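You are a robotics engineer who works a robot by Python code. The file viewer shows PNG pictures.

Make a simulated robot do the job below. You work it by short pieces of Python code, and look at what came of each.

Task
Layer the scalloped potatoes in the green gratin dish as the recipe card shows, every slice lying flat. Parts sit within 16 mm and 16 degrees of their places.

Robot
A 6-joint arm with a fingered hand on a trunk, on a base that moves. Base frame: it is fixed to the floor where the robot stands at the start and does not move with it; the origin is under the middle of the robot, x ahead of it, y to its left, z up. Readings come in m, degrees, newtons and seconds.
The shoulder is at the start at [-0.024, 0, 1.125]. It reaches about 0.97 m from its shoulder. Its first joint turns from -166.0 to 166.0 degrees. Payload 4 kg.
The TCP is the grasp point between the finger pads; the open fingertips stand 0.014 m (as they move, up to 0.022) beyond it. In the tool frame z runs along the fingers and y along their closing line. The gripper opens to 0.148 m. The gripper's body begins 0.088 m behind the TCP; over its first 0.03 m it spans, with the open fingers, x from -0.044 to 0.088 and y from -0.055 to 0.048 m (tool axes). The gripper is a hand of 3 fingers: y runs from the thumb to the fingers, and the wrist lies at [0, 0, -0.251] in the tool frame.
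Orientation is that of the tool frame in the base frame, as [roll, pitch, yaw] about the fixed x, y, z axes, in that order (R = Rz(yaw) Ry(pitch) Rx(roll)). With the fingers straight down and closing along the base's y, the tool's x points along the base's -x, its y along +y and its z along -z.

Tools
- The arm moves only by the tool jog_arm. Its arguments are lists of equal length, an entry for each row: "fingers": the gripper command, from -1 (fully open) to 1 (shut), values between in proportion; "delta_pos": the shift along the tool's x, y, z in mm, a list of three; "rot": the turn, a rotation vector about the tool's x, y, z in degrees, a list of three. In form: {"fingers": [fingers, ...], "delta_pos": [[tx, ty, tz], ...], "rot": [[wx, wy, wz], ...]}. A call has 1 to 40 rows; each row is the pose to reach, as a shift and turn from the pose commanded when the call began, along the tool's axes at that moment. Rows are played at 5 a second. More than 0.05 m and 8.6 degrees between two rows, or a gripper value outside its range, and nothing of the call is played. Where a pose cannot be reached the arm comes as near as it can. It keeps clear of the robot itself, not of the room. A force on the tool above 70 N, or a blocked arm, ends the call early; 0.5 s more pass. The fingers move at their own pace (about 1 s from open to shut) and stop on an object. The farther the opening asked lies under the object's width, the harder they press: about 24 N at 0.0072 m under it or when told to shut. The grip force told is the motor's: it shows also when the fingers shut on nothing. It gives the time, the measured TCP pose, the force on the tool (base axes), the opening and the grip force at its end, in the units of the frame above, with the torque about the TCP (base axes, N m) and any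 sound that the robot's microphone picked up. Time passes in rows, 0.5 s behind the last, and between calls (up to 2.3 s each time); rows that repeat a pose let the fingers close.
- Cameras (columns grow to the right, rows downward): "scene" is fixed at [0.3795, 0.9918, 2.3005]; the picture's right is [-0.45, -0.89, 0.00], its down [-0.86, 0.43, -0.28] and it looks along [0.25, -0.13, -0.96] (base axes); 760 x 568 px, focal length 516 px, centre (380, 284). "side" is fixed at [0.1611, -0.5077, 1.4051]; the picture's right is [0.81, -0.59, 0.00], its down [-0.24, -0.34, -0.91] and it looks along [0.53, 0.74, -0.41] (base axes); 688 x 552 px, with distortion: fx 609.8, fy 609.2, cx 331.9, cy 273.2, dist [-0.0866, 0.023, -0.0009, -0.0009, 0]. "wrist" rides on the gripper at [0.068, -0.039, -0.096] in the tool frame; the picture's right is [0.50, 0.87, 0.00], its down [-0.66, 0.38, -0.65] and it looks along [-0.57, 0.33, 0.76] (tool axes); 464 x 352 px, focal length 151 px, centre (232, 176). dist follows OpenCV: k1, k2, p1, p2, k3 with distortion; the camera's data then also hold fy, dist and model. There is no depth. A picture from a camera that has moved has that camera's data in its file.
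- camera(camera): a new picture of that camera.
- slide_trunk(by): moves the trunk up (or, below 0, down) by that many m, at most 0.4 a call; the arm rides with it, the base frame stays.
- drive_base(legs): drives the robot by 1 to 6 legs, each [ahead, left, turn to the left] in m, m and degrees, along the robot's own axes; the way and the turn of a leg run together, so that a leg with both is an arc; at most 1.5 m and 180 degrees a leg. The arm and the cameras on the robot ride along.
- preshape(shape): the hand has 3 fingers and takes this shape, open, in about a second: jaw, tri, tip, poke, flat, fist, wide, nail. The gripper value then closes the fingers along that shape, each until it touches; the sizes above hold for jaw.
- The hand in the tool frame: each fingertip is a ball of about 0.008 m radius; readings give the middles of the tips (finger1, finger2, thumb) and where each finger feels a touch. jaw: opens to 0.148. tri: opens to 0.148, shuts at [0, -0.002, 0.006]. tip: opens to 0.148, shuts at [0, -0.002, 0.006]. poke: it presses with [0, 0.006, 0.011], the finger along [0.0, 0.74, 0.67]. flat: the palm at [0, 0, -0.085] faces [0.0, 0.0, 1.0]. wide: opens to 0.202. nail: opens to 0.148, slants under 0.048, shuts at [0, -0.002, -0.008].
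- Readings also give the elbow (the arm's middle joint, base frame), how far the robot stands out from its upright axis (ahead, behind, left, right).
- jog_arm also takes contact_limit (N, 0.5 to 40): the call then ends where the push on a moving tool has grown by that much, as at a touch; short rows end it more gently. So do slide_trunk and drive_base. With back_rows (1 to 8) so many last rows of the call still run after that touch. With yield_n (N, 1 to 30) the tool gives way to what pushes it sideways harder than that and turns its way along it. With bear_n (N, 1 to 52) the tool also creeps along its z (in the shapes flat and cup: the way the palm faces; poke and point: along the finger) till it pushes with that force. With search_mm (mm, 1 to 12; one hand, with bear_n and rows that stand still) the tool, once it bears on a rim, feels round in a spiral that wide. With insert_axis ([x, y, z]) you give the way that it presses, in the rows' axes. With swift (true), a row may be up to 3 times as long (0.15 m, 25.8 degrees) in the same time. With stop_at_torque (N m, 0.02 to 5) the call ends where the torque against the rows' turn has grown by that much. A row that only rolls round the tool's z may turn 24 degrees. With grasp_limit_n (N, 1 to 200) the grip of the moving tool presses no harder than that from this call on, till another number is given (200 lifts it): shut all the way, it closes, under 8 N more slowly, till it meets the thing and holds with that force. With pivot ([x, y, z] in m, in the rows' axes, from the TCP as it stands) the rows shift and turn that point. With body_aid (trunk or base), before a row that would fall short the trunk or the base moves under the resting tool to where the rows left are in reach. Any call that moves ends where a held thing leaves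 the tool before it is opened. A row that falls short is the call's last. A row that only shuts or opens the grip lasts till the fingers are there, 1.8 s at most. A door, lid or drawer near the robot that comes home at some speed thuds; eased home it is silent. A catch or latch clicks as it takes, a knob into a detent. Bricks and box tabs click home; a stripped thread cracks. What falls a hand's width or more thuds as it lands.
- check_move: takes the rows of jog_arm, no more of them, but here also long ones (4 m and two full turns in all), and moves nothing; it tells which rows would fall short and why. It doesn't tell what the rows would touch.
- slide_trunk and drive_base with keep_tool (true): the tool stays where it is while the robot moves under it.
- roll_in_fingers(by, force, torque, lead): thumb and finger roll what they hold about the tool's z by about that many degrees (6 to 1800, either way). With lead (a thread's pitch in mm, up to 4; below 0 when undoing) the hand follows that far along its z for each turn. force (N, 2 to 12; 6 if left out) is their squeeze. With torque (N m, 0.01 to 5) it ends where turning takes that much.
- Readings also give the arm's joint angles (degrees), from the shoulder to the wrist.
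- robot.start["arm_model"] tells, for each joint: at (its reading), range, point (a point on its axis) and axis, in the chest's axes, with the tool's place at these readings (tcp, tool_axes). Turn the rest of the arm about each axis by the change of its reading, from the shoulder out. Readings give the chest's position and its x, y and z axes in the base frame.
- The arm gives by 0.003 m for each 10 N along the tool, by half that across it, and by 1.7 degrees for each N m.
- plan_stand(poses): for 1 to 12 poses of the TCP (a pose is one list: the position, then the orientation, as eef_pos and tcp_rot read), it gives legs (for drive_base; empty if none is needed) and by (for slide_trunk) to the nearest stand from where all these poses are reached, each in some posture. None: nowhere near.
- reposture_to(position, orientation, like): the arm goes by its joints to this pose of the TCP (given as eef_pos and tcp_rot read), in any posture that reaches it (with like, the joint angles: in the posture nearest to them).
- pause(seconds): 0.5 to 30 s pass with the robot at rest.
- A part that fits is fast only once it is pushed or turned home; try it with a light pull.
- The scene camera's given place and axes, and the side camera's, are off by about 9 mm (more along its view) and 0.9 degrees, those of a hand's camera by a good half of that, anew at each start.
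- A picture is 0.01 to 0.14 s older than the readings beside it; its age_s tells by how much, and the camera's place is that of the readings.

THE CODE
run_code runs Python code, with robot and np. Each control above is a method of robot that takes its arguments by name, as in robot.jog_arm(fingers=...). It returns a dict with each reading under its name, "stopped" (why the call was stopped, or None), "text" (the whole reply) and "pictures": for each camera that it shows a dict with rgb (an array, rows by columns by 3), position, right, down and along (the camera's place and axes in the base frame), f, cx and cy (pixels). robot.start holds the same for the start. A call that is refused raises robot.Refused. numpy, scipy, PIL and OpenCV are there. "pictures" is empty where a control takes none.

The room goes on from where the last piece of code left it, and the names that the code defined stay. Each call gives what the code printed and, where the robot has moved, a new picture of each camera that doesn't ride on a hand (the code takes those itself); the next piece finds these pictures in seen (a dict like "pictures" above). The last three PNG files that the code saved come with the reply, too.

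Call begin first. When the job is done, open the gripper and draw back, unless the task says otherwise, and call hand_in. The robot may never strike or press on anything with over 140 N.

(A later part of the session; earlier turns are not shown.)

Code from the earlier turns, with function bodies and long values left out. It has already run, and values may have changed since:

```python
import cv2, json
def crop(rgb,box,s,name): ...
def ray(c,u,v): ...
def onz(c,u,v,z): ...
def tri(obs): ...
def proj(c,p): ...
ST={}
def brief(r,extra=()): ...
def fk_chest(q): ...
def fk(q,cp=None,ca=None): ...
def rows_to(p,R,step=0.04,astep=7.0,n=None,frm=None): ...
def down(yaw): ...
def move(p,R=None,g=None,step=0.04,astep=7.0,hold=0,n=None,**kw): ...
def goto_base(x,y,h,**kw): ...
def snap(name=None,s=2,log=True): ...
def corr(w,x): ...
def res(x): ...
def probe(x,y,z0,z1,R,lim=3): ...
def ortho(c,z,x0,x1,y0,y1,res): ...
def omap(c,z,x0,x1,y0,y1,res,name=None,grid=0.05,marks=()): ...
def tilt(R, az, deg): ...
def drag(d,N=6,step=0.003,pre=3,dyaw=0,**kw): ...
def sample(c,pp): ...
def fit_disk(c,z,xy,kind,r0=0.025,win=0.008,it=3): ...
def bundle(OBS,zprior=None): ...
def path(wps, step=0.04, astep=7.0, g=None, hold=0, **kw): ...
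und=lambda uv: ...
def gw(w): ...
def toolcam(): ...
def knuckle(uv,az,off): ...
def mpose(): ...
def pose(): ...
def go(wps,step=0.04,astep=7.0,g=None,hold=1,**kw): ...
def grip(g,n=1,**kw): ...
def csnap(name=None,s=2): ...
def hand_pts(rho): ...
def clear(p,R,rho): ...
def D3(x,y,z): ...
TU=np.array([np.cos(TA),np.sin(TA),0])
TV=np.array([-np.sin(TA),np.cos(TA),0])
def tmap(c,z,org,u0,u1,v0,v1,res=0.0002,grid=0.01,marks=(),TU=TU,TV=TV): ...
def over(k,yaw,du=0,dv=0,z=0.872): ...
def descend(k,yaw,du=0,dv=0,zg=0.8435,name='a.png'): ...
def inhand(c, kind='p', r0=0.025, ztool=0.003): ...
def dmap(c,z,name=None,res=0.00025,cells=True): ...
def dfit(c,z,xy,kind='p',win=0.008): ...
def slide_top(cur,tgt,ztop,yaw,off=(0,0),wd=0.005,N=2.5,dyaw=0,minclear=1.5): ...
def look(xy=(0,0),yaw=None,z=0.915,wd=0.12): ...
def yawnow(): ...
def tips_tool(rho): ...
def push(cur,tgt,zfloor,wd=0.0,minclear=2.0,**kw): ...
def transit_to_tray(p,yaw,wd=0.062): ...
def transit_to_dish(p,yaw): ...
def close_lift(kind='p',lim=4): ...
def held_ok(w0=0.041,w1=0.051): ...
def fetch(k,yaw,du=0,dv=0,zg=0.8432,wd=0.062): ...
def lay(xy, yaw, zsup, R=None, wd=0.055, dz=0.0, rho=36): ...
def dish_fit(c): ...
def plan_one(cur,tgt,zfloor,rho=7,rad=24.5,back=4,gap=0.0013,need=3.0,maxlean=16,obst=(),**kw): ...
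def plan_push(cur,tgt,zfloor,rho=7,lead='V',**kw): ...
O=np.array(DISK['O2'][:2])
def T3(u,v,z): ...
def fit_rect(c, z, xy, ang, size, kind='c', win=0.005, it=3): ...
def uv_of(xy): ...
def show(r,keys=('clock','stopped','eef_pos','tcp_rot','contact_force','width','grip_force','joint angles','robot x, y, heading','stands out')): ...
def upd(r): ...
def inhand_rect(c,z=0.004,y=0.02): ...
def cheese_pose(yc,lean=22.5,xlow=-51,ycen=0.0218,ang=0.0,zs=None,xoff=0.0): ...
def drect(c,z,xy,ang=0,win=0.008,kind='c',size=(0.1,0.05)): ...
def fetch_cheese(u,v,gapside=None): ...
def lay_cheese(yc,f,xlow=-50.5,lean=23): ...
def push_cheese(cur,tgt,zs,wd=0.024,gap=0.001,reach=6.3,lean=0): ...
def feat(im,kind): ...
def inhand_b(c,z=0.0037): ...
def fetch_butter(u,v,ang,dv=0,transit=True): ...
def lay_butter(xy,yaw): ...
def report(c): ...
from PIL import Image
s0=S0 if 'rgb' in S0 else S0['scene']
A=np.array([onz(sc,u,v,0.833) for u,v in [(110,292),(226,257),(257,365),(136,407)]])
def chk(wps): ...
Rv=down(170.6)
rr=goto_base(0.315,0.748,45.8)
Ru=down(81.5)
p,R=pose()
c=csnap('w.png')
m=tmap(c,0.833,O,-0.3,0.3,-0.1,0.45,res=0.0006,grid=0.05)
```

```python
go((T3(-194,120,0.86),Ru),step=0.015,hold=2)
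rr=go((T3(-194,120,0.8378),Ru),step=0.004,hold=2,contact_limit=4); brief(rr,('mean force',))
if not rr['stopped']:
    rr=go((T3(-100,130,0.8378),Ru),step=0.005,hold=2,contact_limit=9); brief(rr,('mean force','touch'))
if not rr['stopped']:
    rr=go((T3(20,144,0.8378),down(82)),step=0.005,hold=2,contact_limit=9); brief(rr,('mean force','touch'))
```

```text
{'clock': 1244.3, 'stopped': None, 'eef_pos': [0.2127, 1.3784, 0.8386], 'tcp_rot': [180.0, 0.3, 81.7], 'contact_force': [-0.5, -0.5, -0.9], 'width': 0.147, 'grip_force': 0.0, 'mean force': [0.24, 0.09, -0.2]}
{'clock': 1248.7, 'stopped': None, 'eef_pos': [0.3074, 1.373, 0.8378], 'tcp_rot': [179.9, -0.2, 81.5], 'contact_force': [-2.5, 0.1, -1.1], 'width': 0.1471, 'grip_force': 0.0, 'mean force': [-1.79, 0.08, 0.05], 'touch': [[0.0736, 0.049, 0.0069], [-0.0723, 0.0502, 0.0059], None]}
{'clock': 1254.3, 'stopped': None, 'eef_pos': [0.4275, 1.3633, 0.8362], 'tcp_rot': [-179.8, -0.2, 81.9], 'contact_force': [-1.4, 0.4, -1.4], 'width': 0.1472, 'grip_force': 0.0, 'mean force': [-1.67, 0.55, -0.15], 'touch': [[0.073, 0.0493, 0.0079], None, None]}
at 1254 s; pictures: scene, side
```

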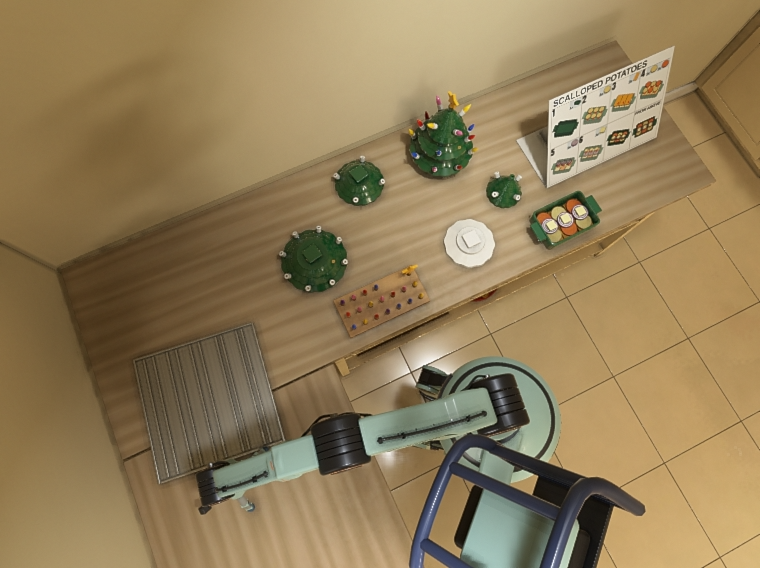

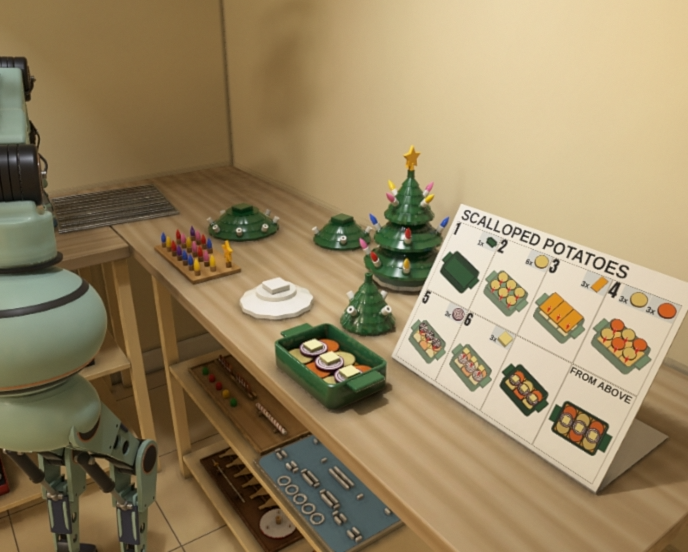

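```python
sc=seen['scene']
C=np.array([onz(sc,u,v,0.833) for u,v in [(134,359),(253,322),(159,484)]])
print(A[[0,1,3]]-C)
d=(A[[0,1,3]]-C).mean(0)*0.98; print(d, d@TU, d@TV)
p,R=mpose()
tgt=p+d*0.85; tgt[2]=0.8385
rr=go((np.r_[p[:2],0.8382],down(82)),step=0.004,hold=2)
rr=go((tgt,down(82.3)),step=0.005,hold=2,contact_limit=9); brief(rr,('mean force','touch'))
im=robot.camera(camera='scene')['pictures']['scene']['rgb']
def cmpim(im):
    a=cv2.resize(s0['rgb'][230:450,80:300],None,fx=3.5,fy=3.5,interpolation=cv2.INTER_CUBIC)
    b=cv2.resize(im[230:450,80:300],None,fx=3.5,fy=3.5,interpolation=cv2.INTER_CUBIC)
    pts=((np.array([(110,292),(226,257),(257,365),(136,407)])-[80,230]+0.5)*3.5).astype(np.int32)
    for x in (a,b): cv2.polylines(x,[pts],True,(255,0,255),1)
    Image.fromarray(np.hstack([a,b])).save('cmp.png')
cmpim(im)
```

```text
[[ 0.2202 -0.0021  0.    ]
 [ 0.221  -0.005   0.    ]
 [ 0.2178 -0.0116  0.    ]]
[ 0.2153 -0.0061  0.    ] 0.21291668043022838 0.03248976627100352
{'clock': 1263.2, 'stopped': None, 'eef_pos': [0.6102, 1.3573, 0.8394], 'tcp_rot': [-179.7, 0.0, 82.1], 'contact_force': [-2.1, 0.0, -0.2], 'width': 0.1472, 'grip_force': 0.0, 'mean force': [-1.99, 0.24, -0.45], 'touch': [[0.0762, 0.0492, 0.0078], [-0.0742, 0.049, 0.0085], None]}
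at 1263 s; pictures: scene, side, cmp.png
```

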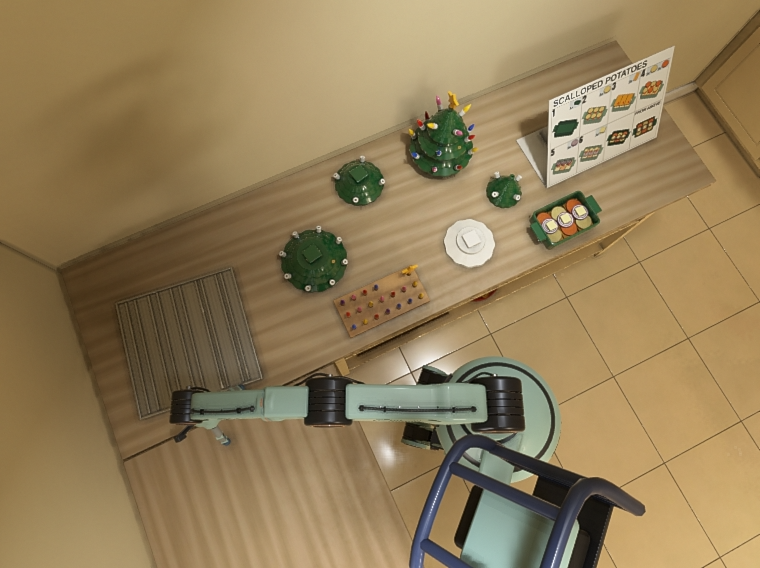

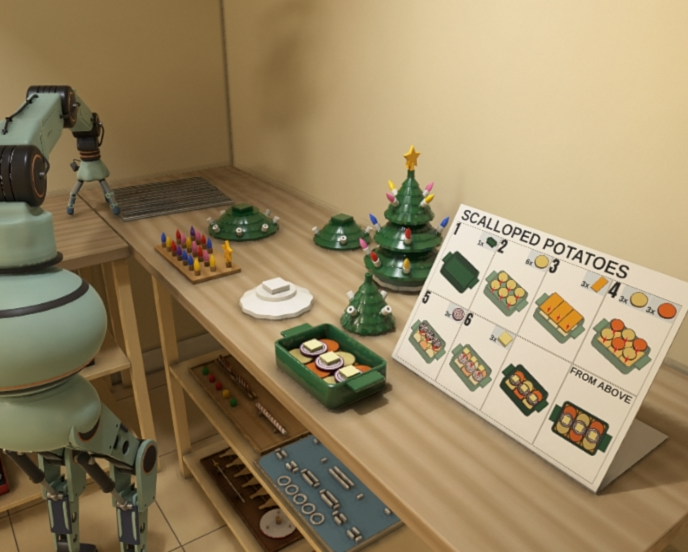

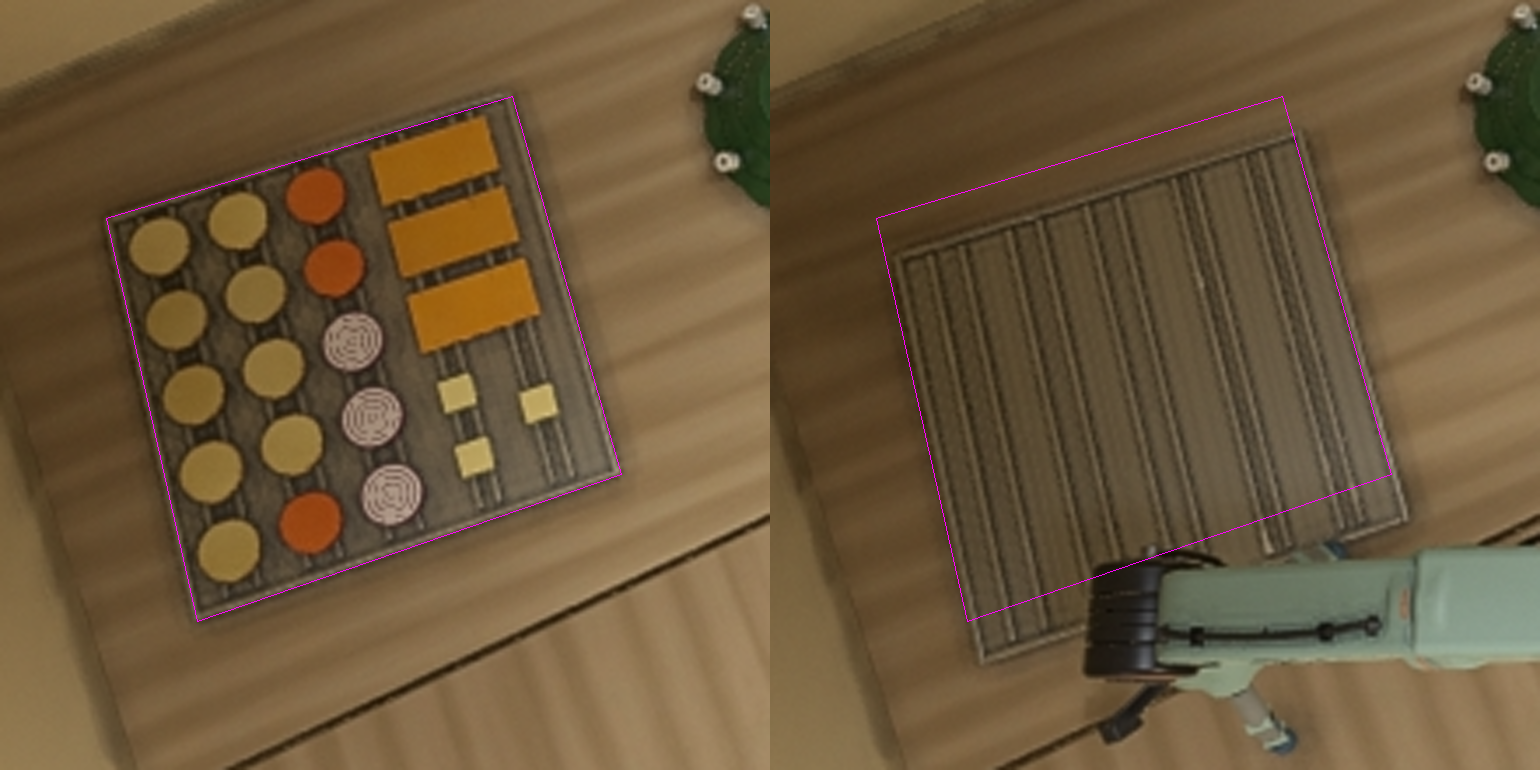

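```python
C=np.array([onz(sc,u,v,0.833) for u,v in [((894-770)/3.5+79.5,254/3.5+229.5),((1299-770)/3.5+79.5,131/3.5+229.5),((1407-770)/3.5+79.5,518/3.5+229.5),((980-770)/3.5+79.5,662/3.5+229.5)]])
d=(A-C).mean(0)*0.98; print(d)
p,R=mpose(); tgt=p+d; tgt[2]=0.8385
rr=go((tgt,down(82.3)),step=0.004,hold=2,contact_limit=9); brief(rr,('mean force','touch'))
p,R=pose()
go((p-TU*0.02-TV*0.005,R),step=0.007,hold=1)
rr=go((p-TU*0.04-TV*0.04+[0,0,0.10],R),step=0.02,hold=1)
rr=go((np.array([0.45,1.15,1.0]),down(110)),step=0.035,hold=2); show(rr)
cmpim(robot.camera(camera='scene')['pictures']['scene']['rgb'])
```

```text
[ 0.0352 -0.0001  0.    ]
{'clock': 1265.6, 'stopped': None, 'eef_pos': [0.644, 1.3584, 0.8379], 'tcp_rot': [180.0, 0.1, 82.5], 'contact_force': [-1.4, 0.3, -1.0], 'width': 0.147, 'grip_force': 0.1, 'mean force': [-1.58, 0.19, 0.1], 'touch': [[0.0733, 0.0488, 0.0069], [-0.071, 0.0488, 0.0066], None]}
{'clock': 1270.3, 'stopped': None, 'eef_pos': [0.4517, 1.1491, 0.9981], 'tcp_rot': [179.9, 0.3, 110.0], 'contact_force': [0.1, 0.5, 1.0], 'width': 0.1465, 'grip_force': 0.0, 'joint angles': [-25.5, 13.8, 0.0, 112.6, -5.1, 46.8, 54.6], 'robot x, y, heading': [0.3191, 0.7509, 45.7], 'stands out': [0.461, 0.279, 0.342, 0.26]}
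at 1270 s; pictures: scene, side, cmp.png
```

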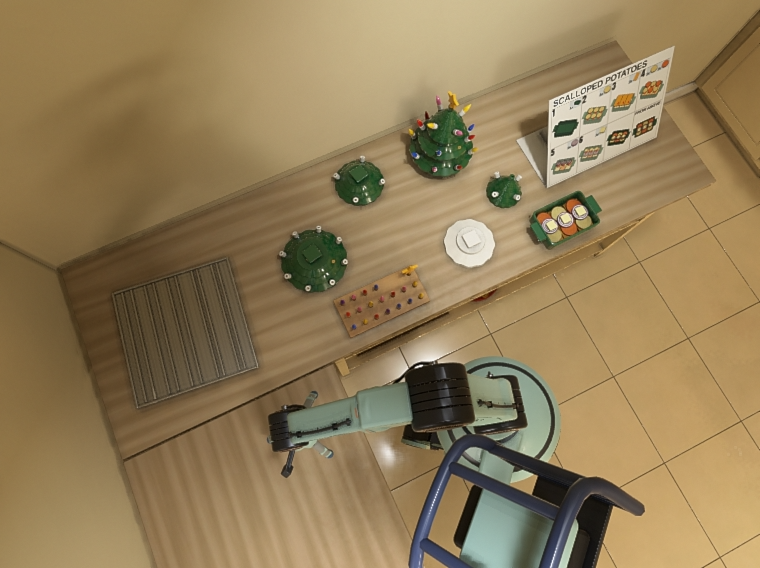

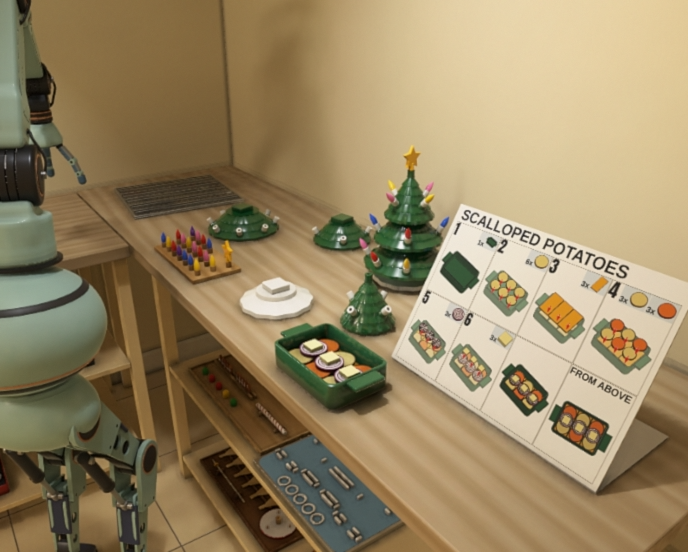

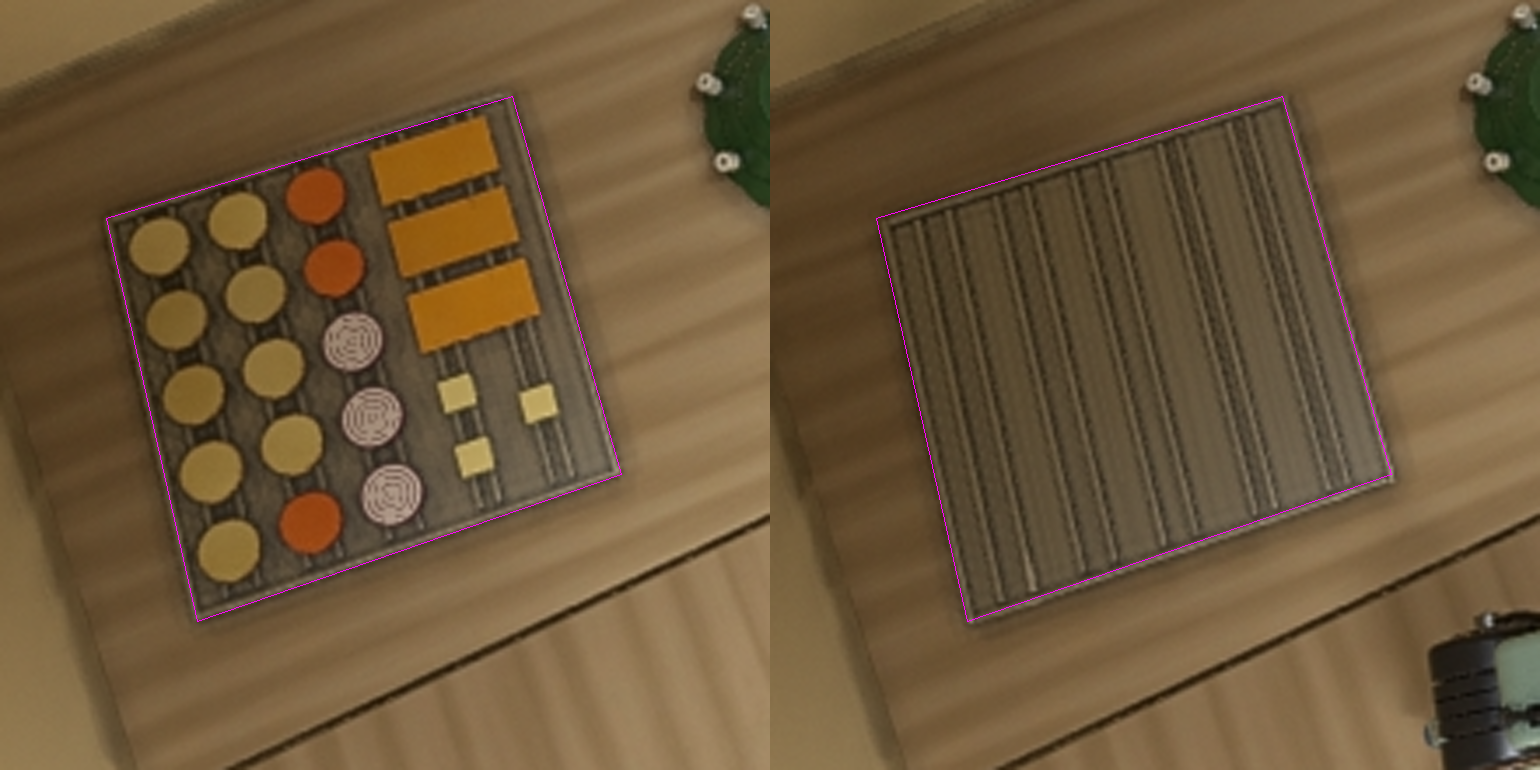

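```python
rr=upd(robot.pause(seconds=2)); show(rr)
sd=robot.camera(camera='side')['pictures']['side']['rgb']; scn=robot.camera(camera='scene')['pictures']['scene']['rgb']
a=cv2.resize(sd[200:500,260:688],None,fx=3.4,fy=3.4,interpolation=cv2.INTER_CUBIC)
Image.fromarray(a).save('f1.png')
b=cv2.resize(scn[40:270,490:720],None,fx=5,fy=5,interpolation=cv2.INTER_CUBIC)
Image.fromarray(b).save('f2.png')
df=np.abs(cv2.GaussianBlur(scn,(3,3),0).astype(int)-cv2.GaussianBlur(s0['rgb'],(3,3),0).astype(int)).max(2)
Image.fromarray(cv2.resize(np.clip(df*3,0,255).astype(np.uint8),None,fx=1.6,fy=1.6)).save('f3.png')
```

```text
{'clock': 1272.3, 'stopped': None, 'eef_pos': [0.4517, 1.1491, 0.9982], 'tcp_rot': [179.8, 0.5, 109.8], 'contact_force': [-0.5, 0.4, -0.3], 'width': 0.1465, 'grip_force': 0.1, 'joint angles': [-25.5, 13.9, 0.0, 112.5, -5.1, 46.9, 54.6], 'robot x, y, heading': [0.319, 0.7509, 45.7], 'stands out': [0.461, 0.28, 0.342, 0.26]}
at 1272 s; pictures: scene, side, f1.png, f2.png, f3.png
```

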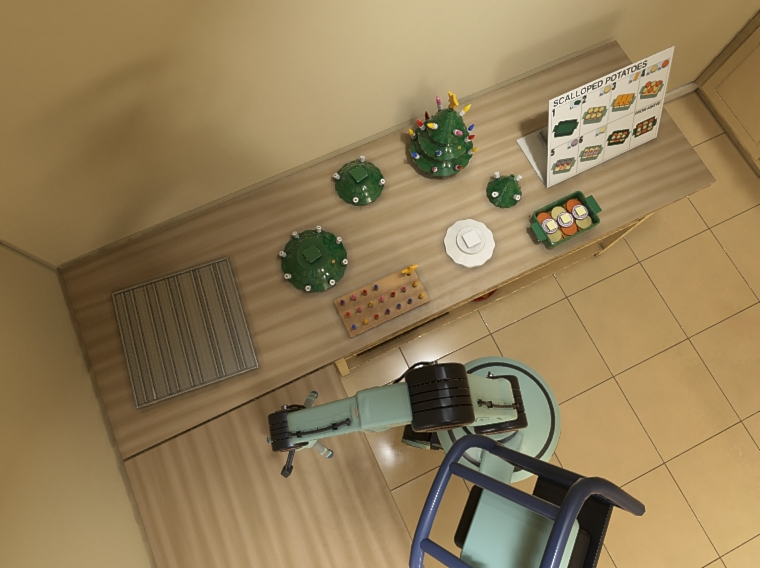

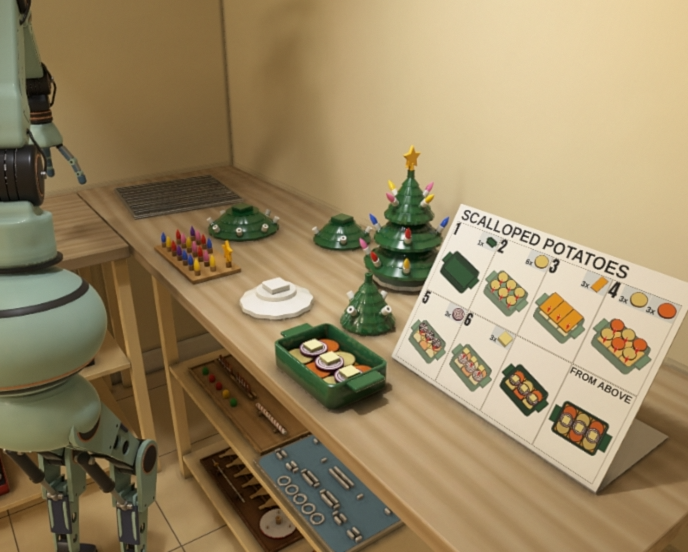

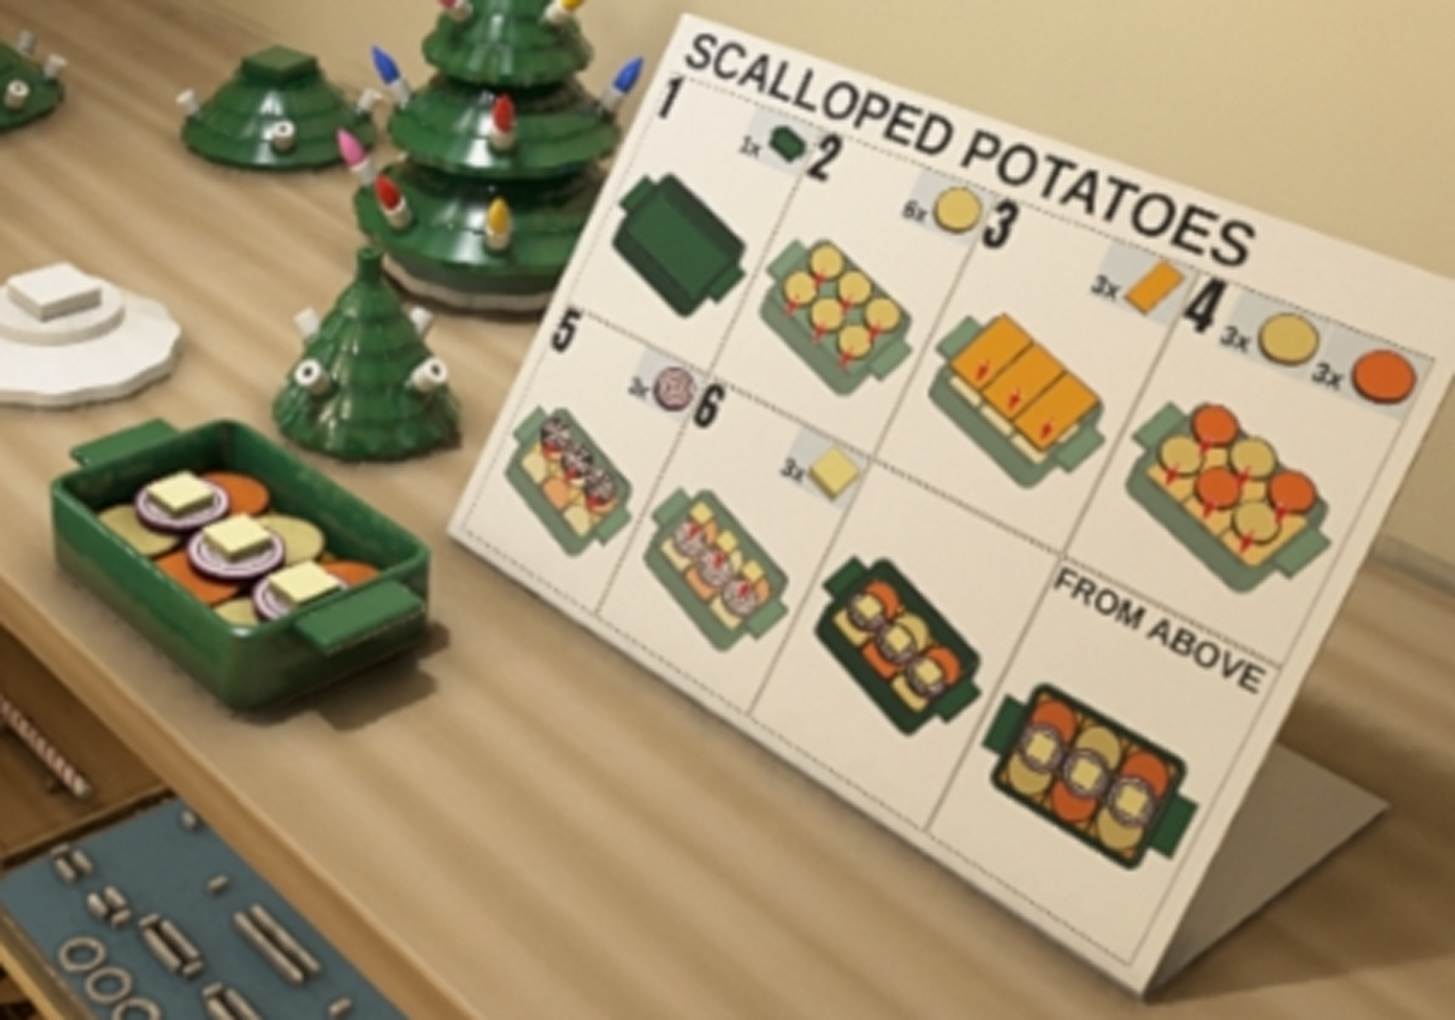

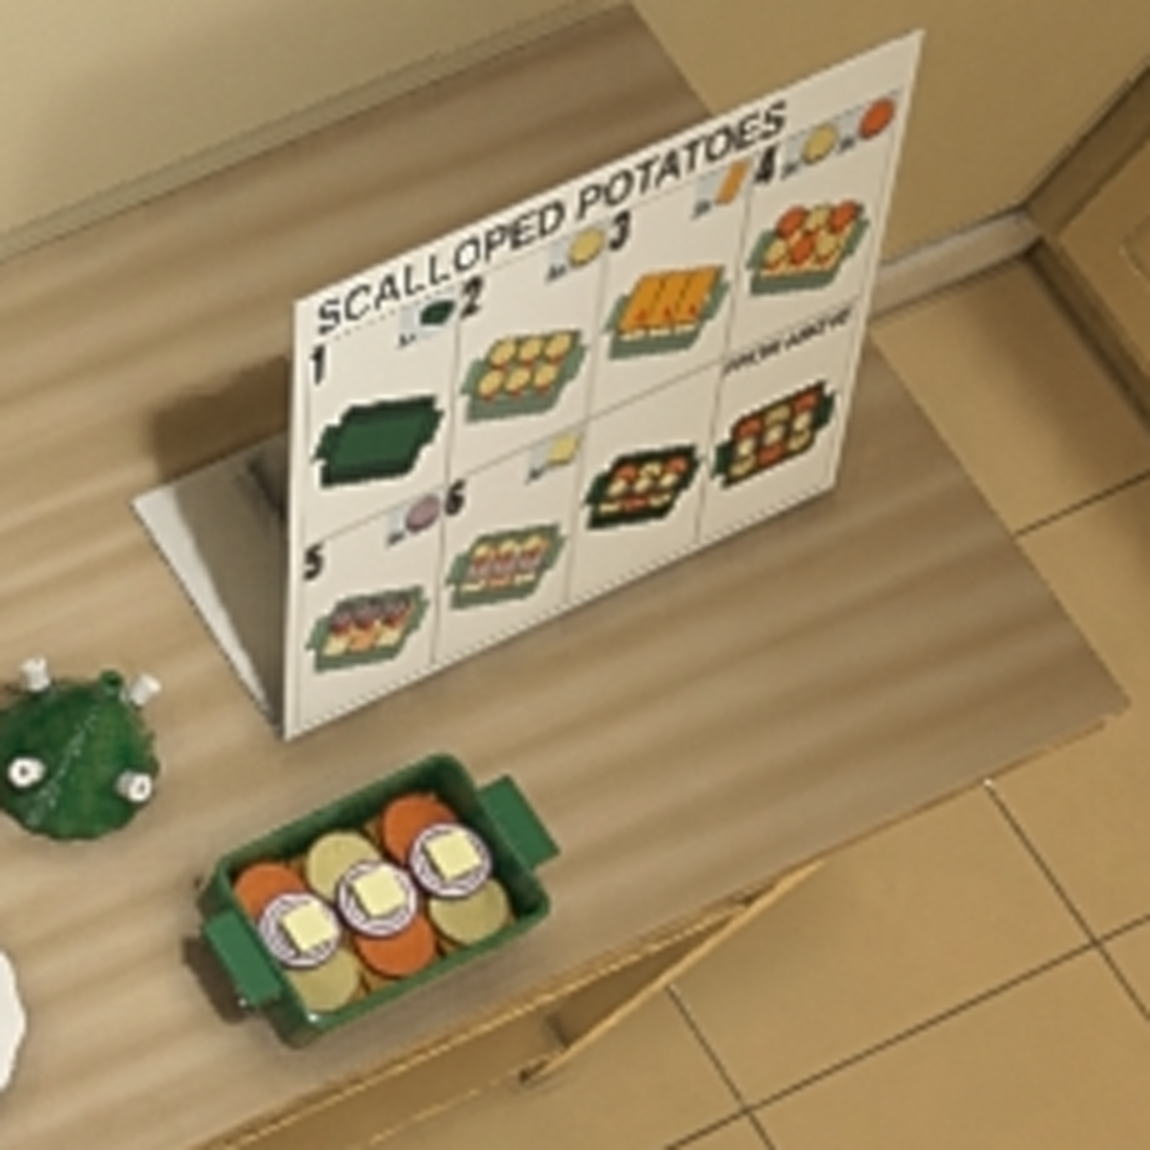

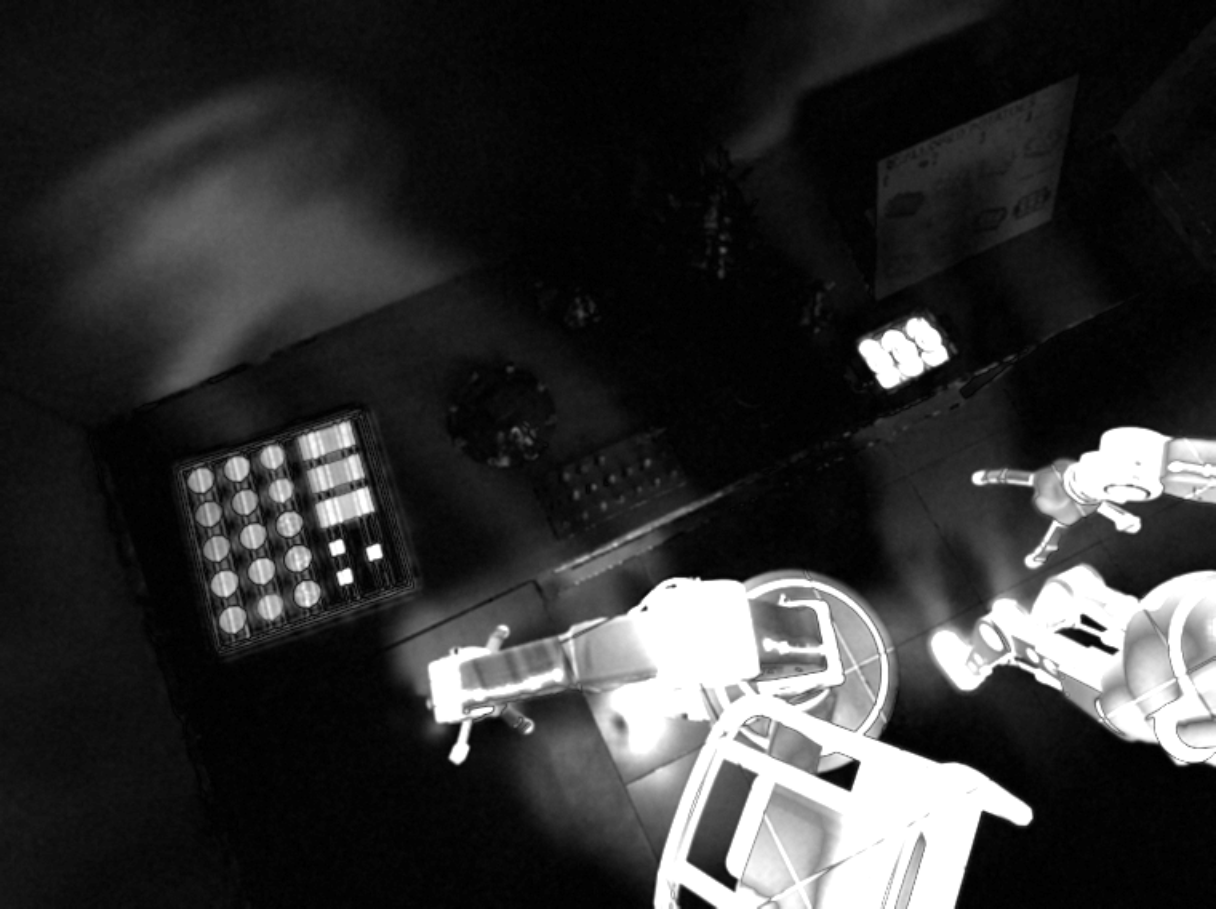

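Request:
hand_in()

```text
Handed in.
```

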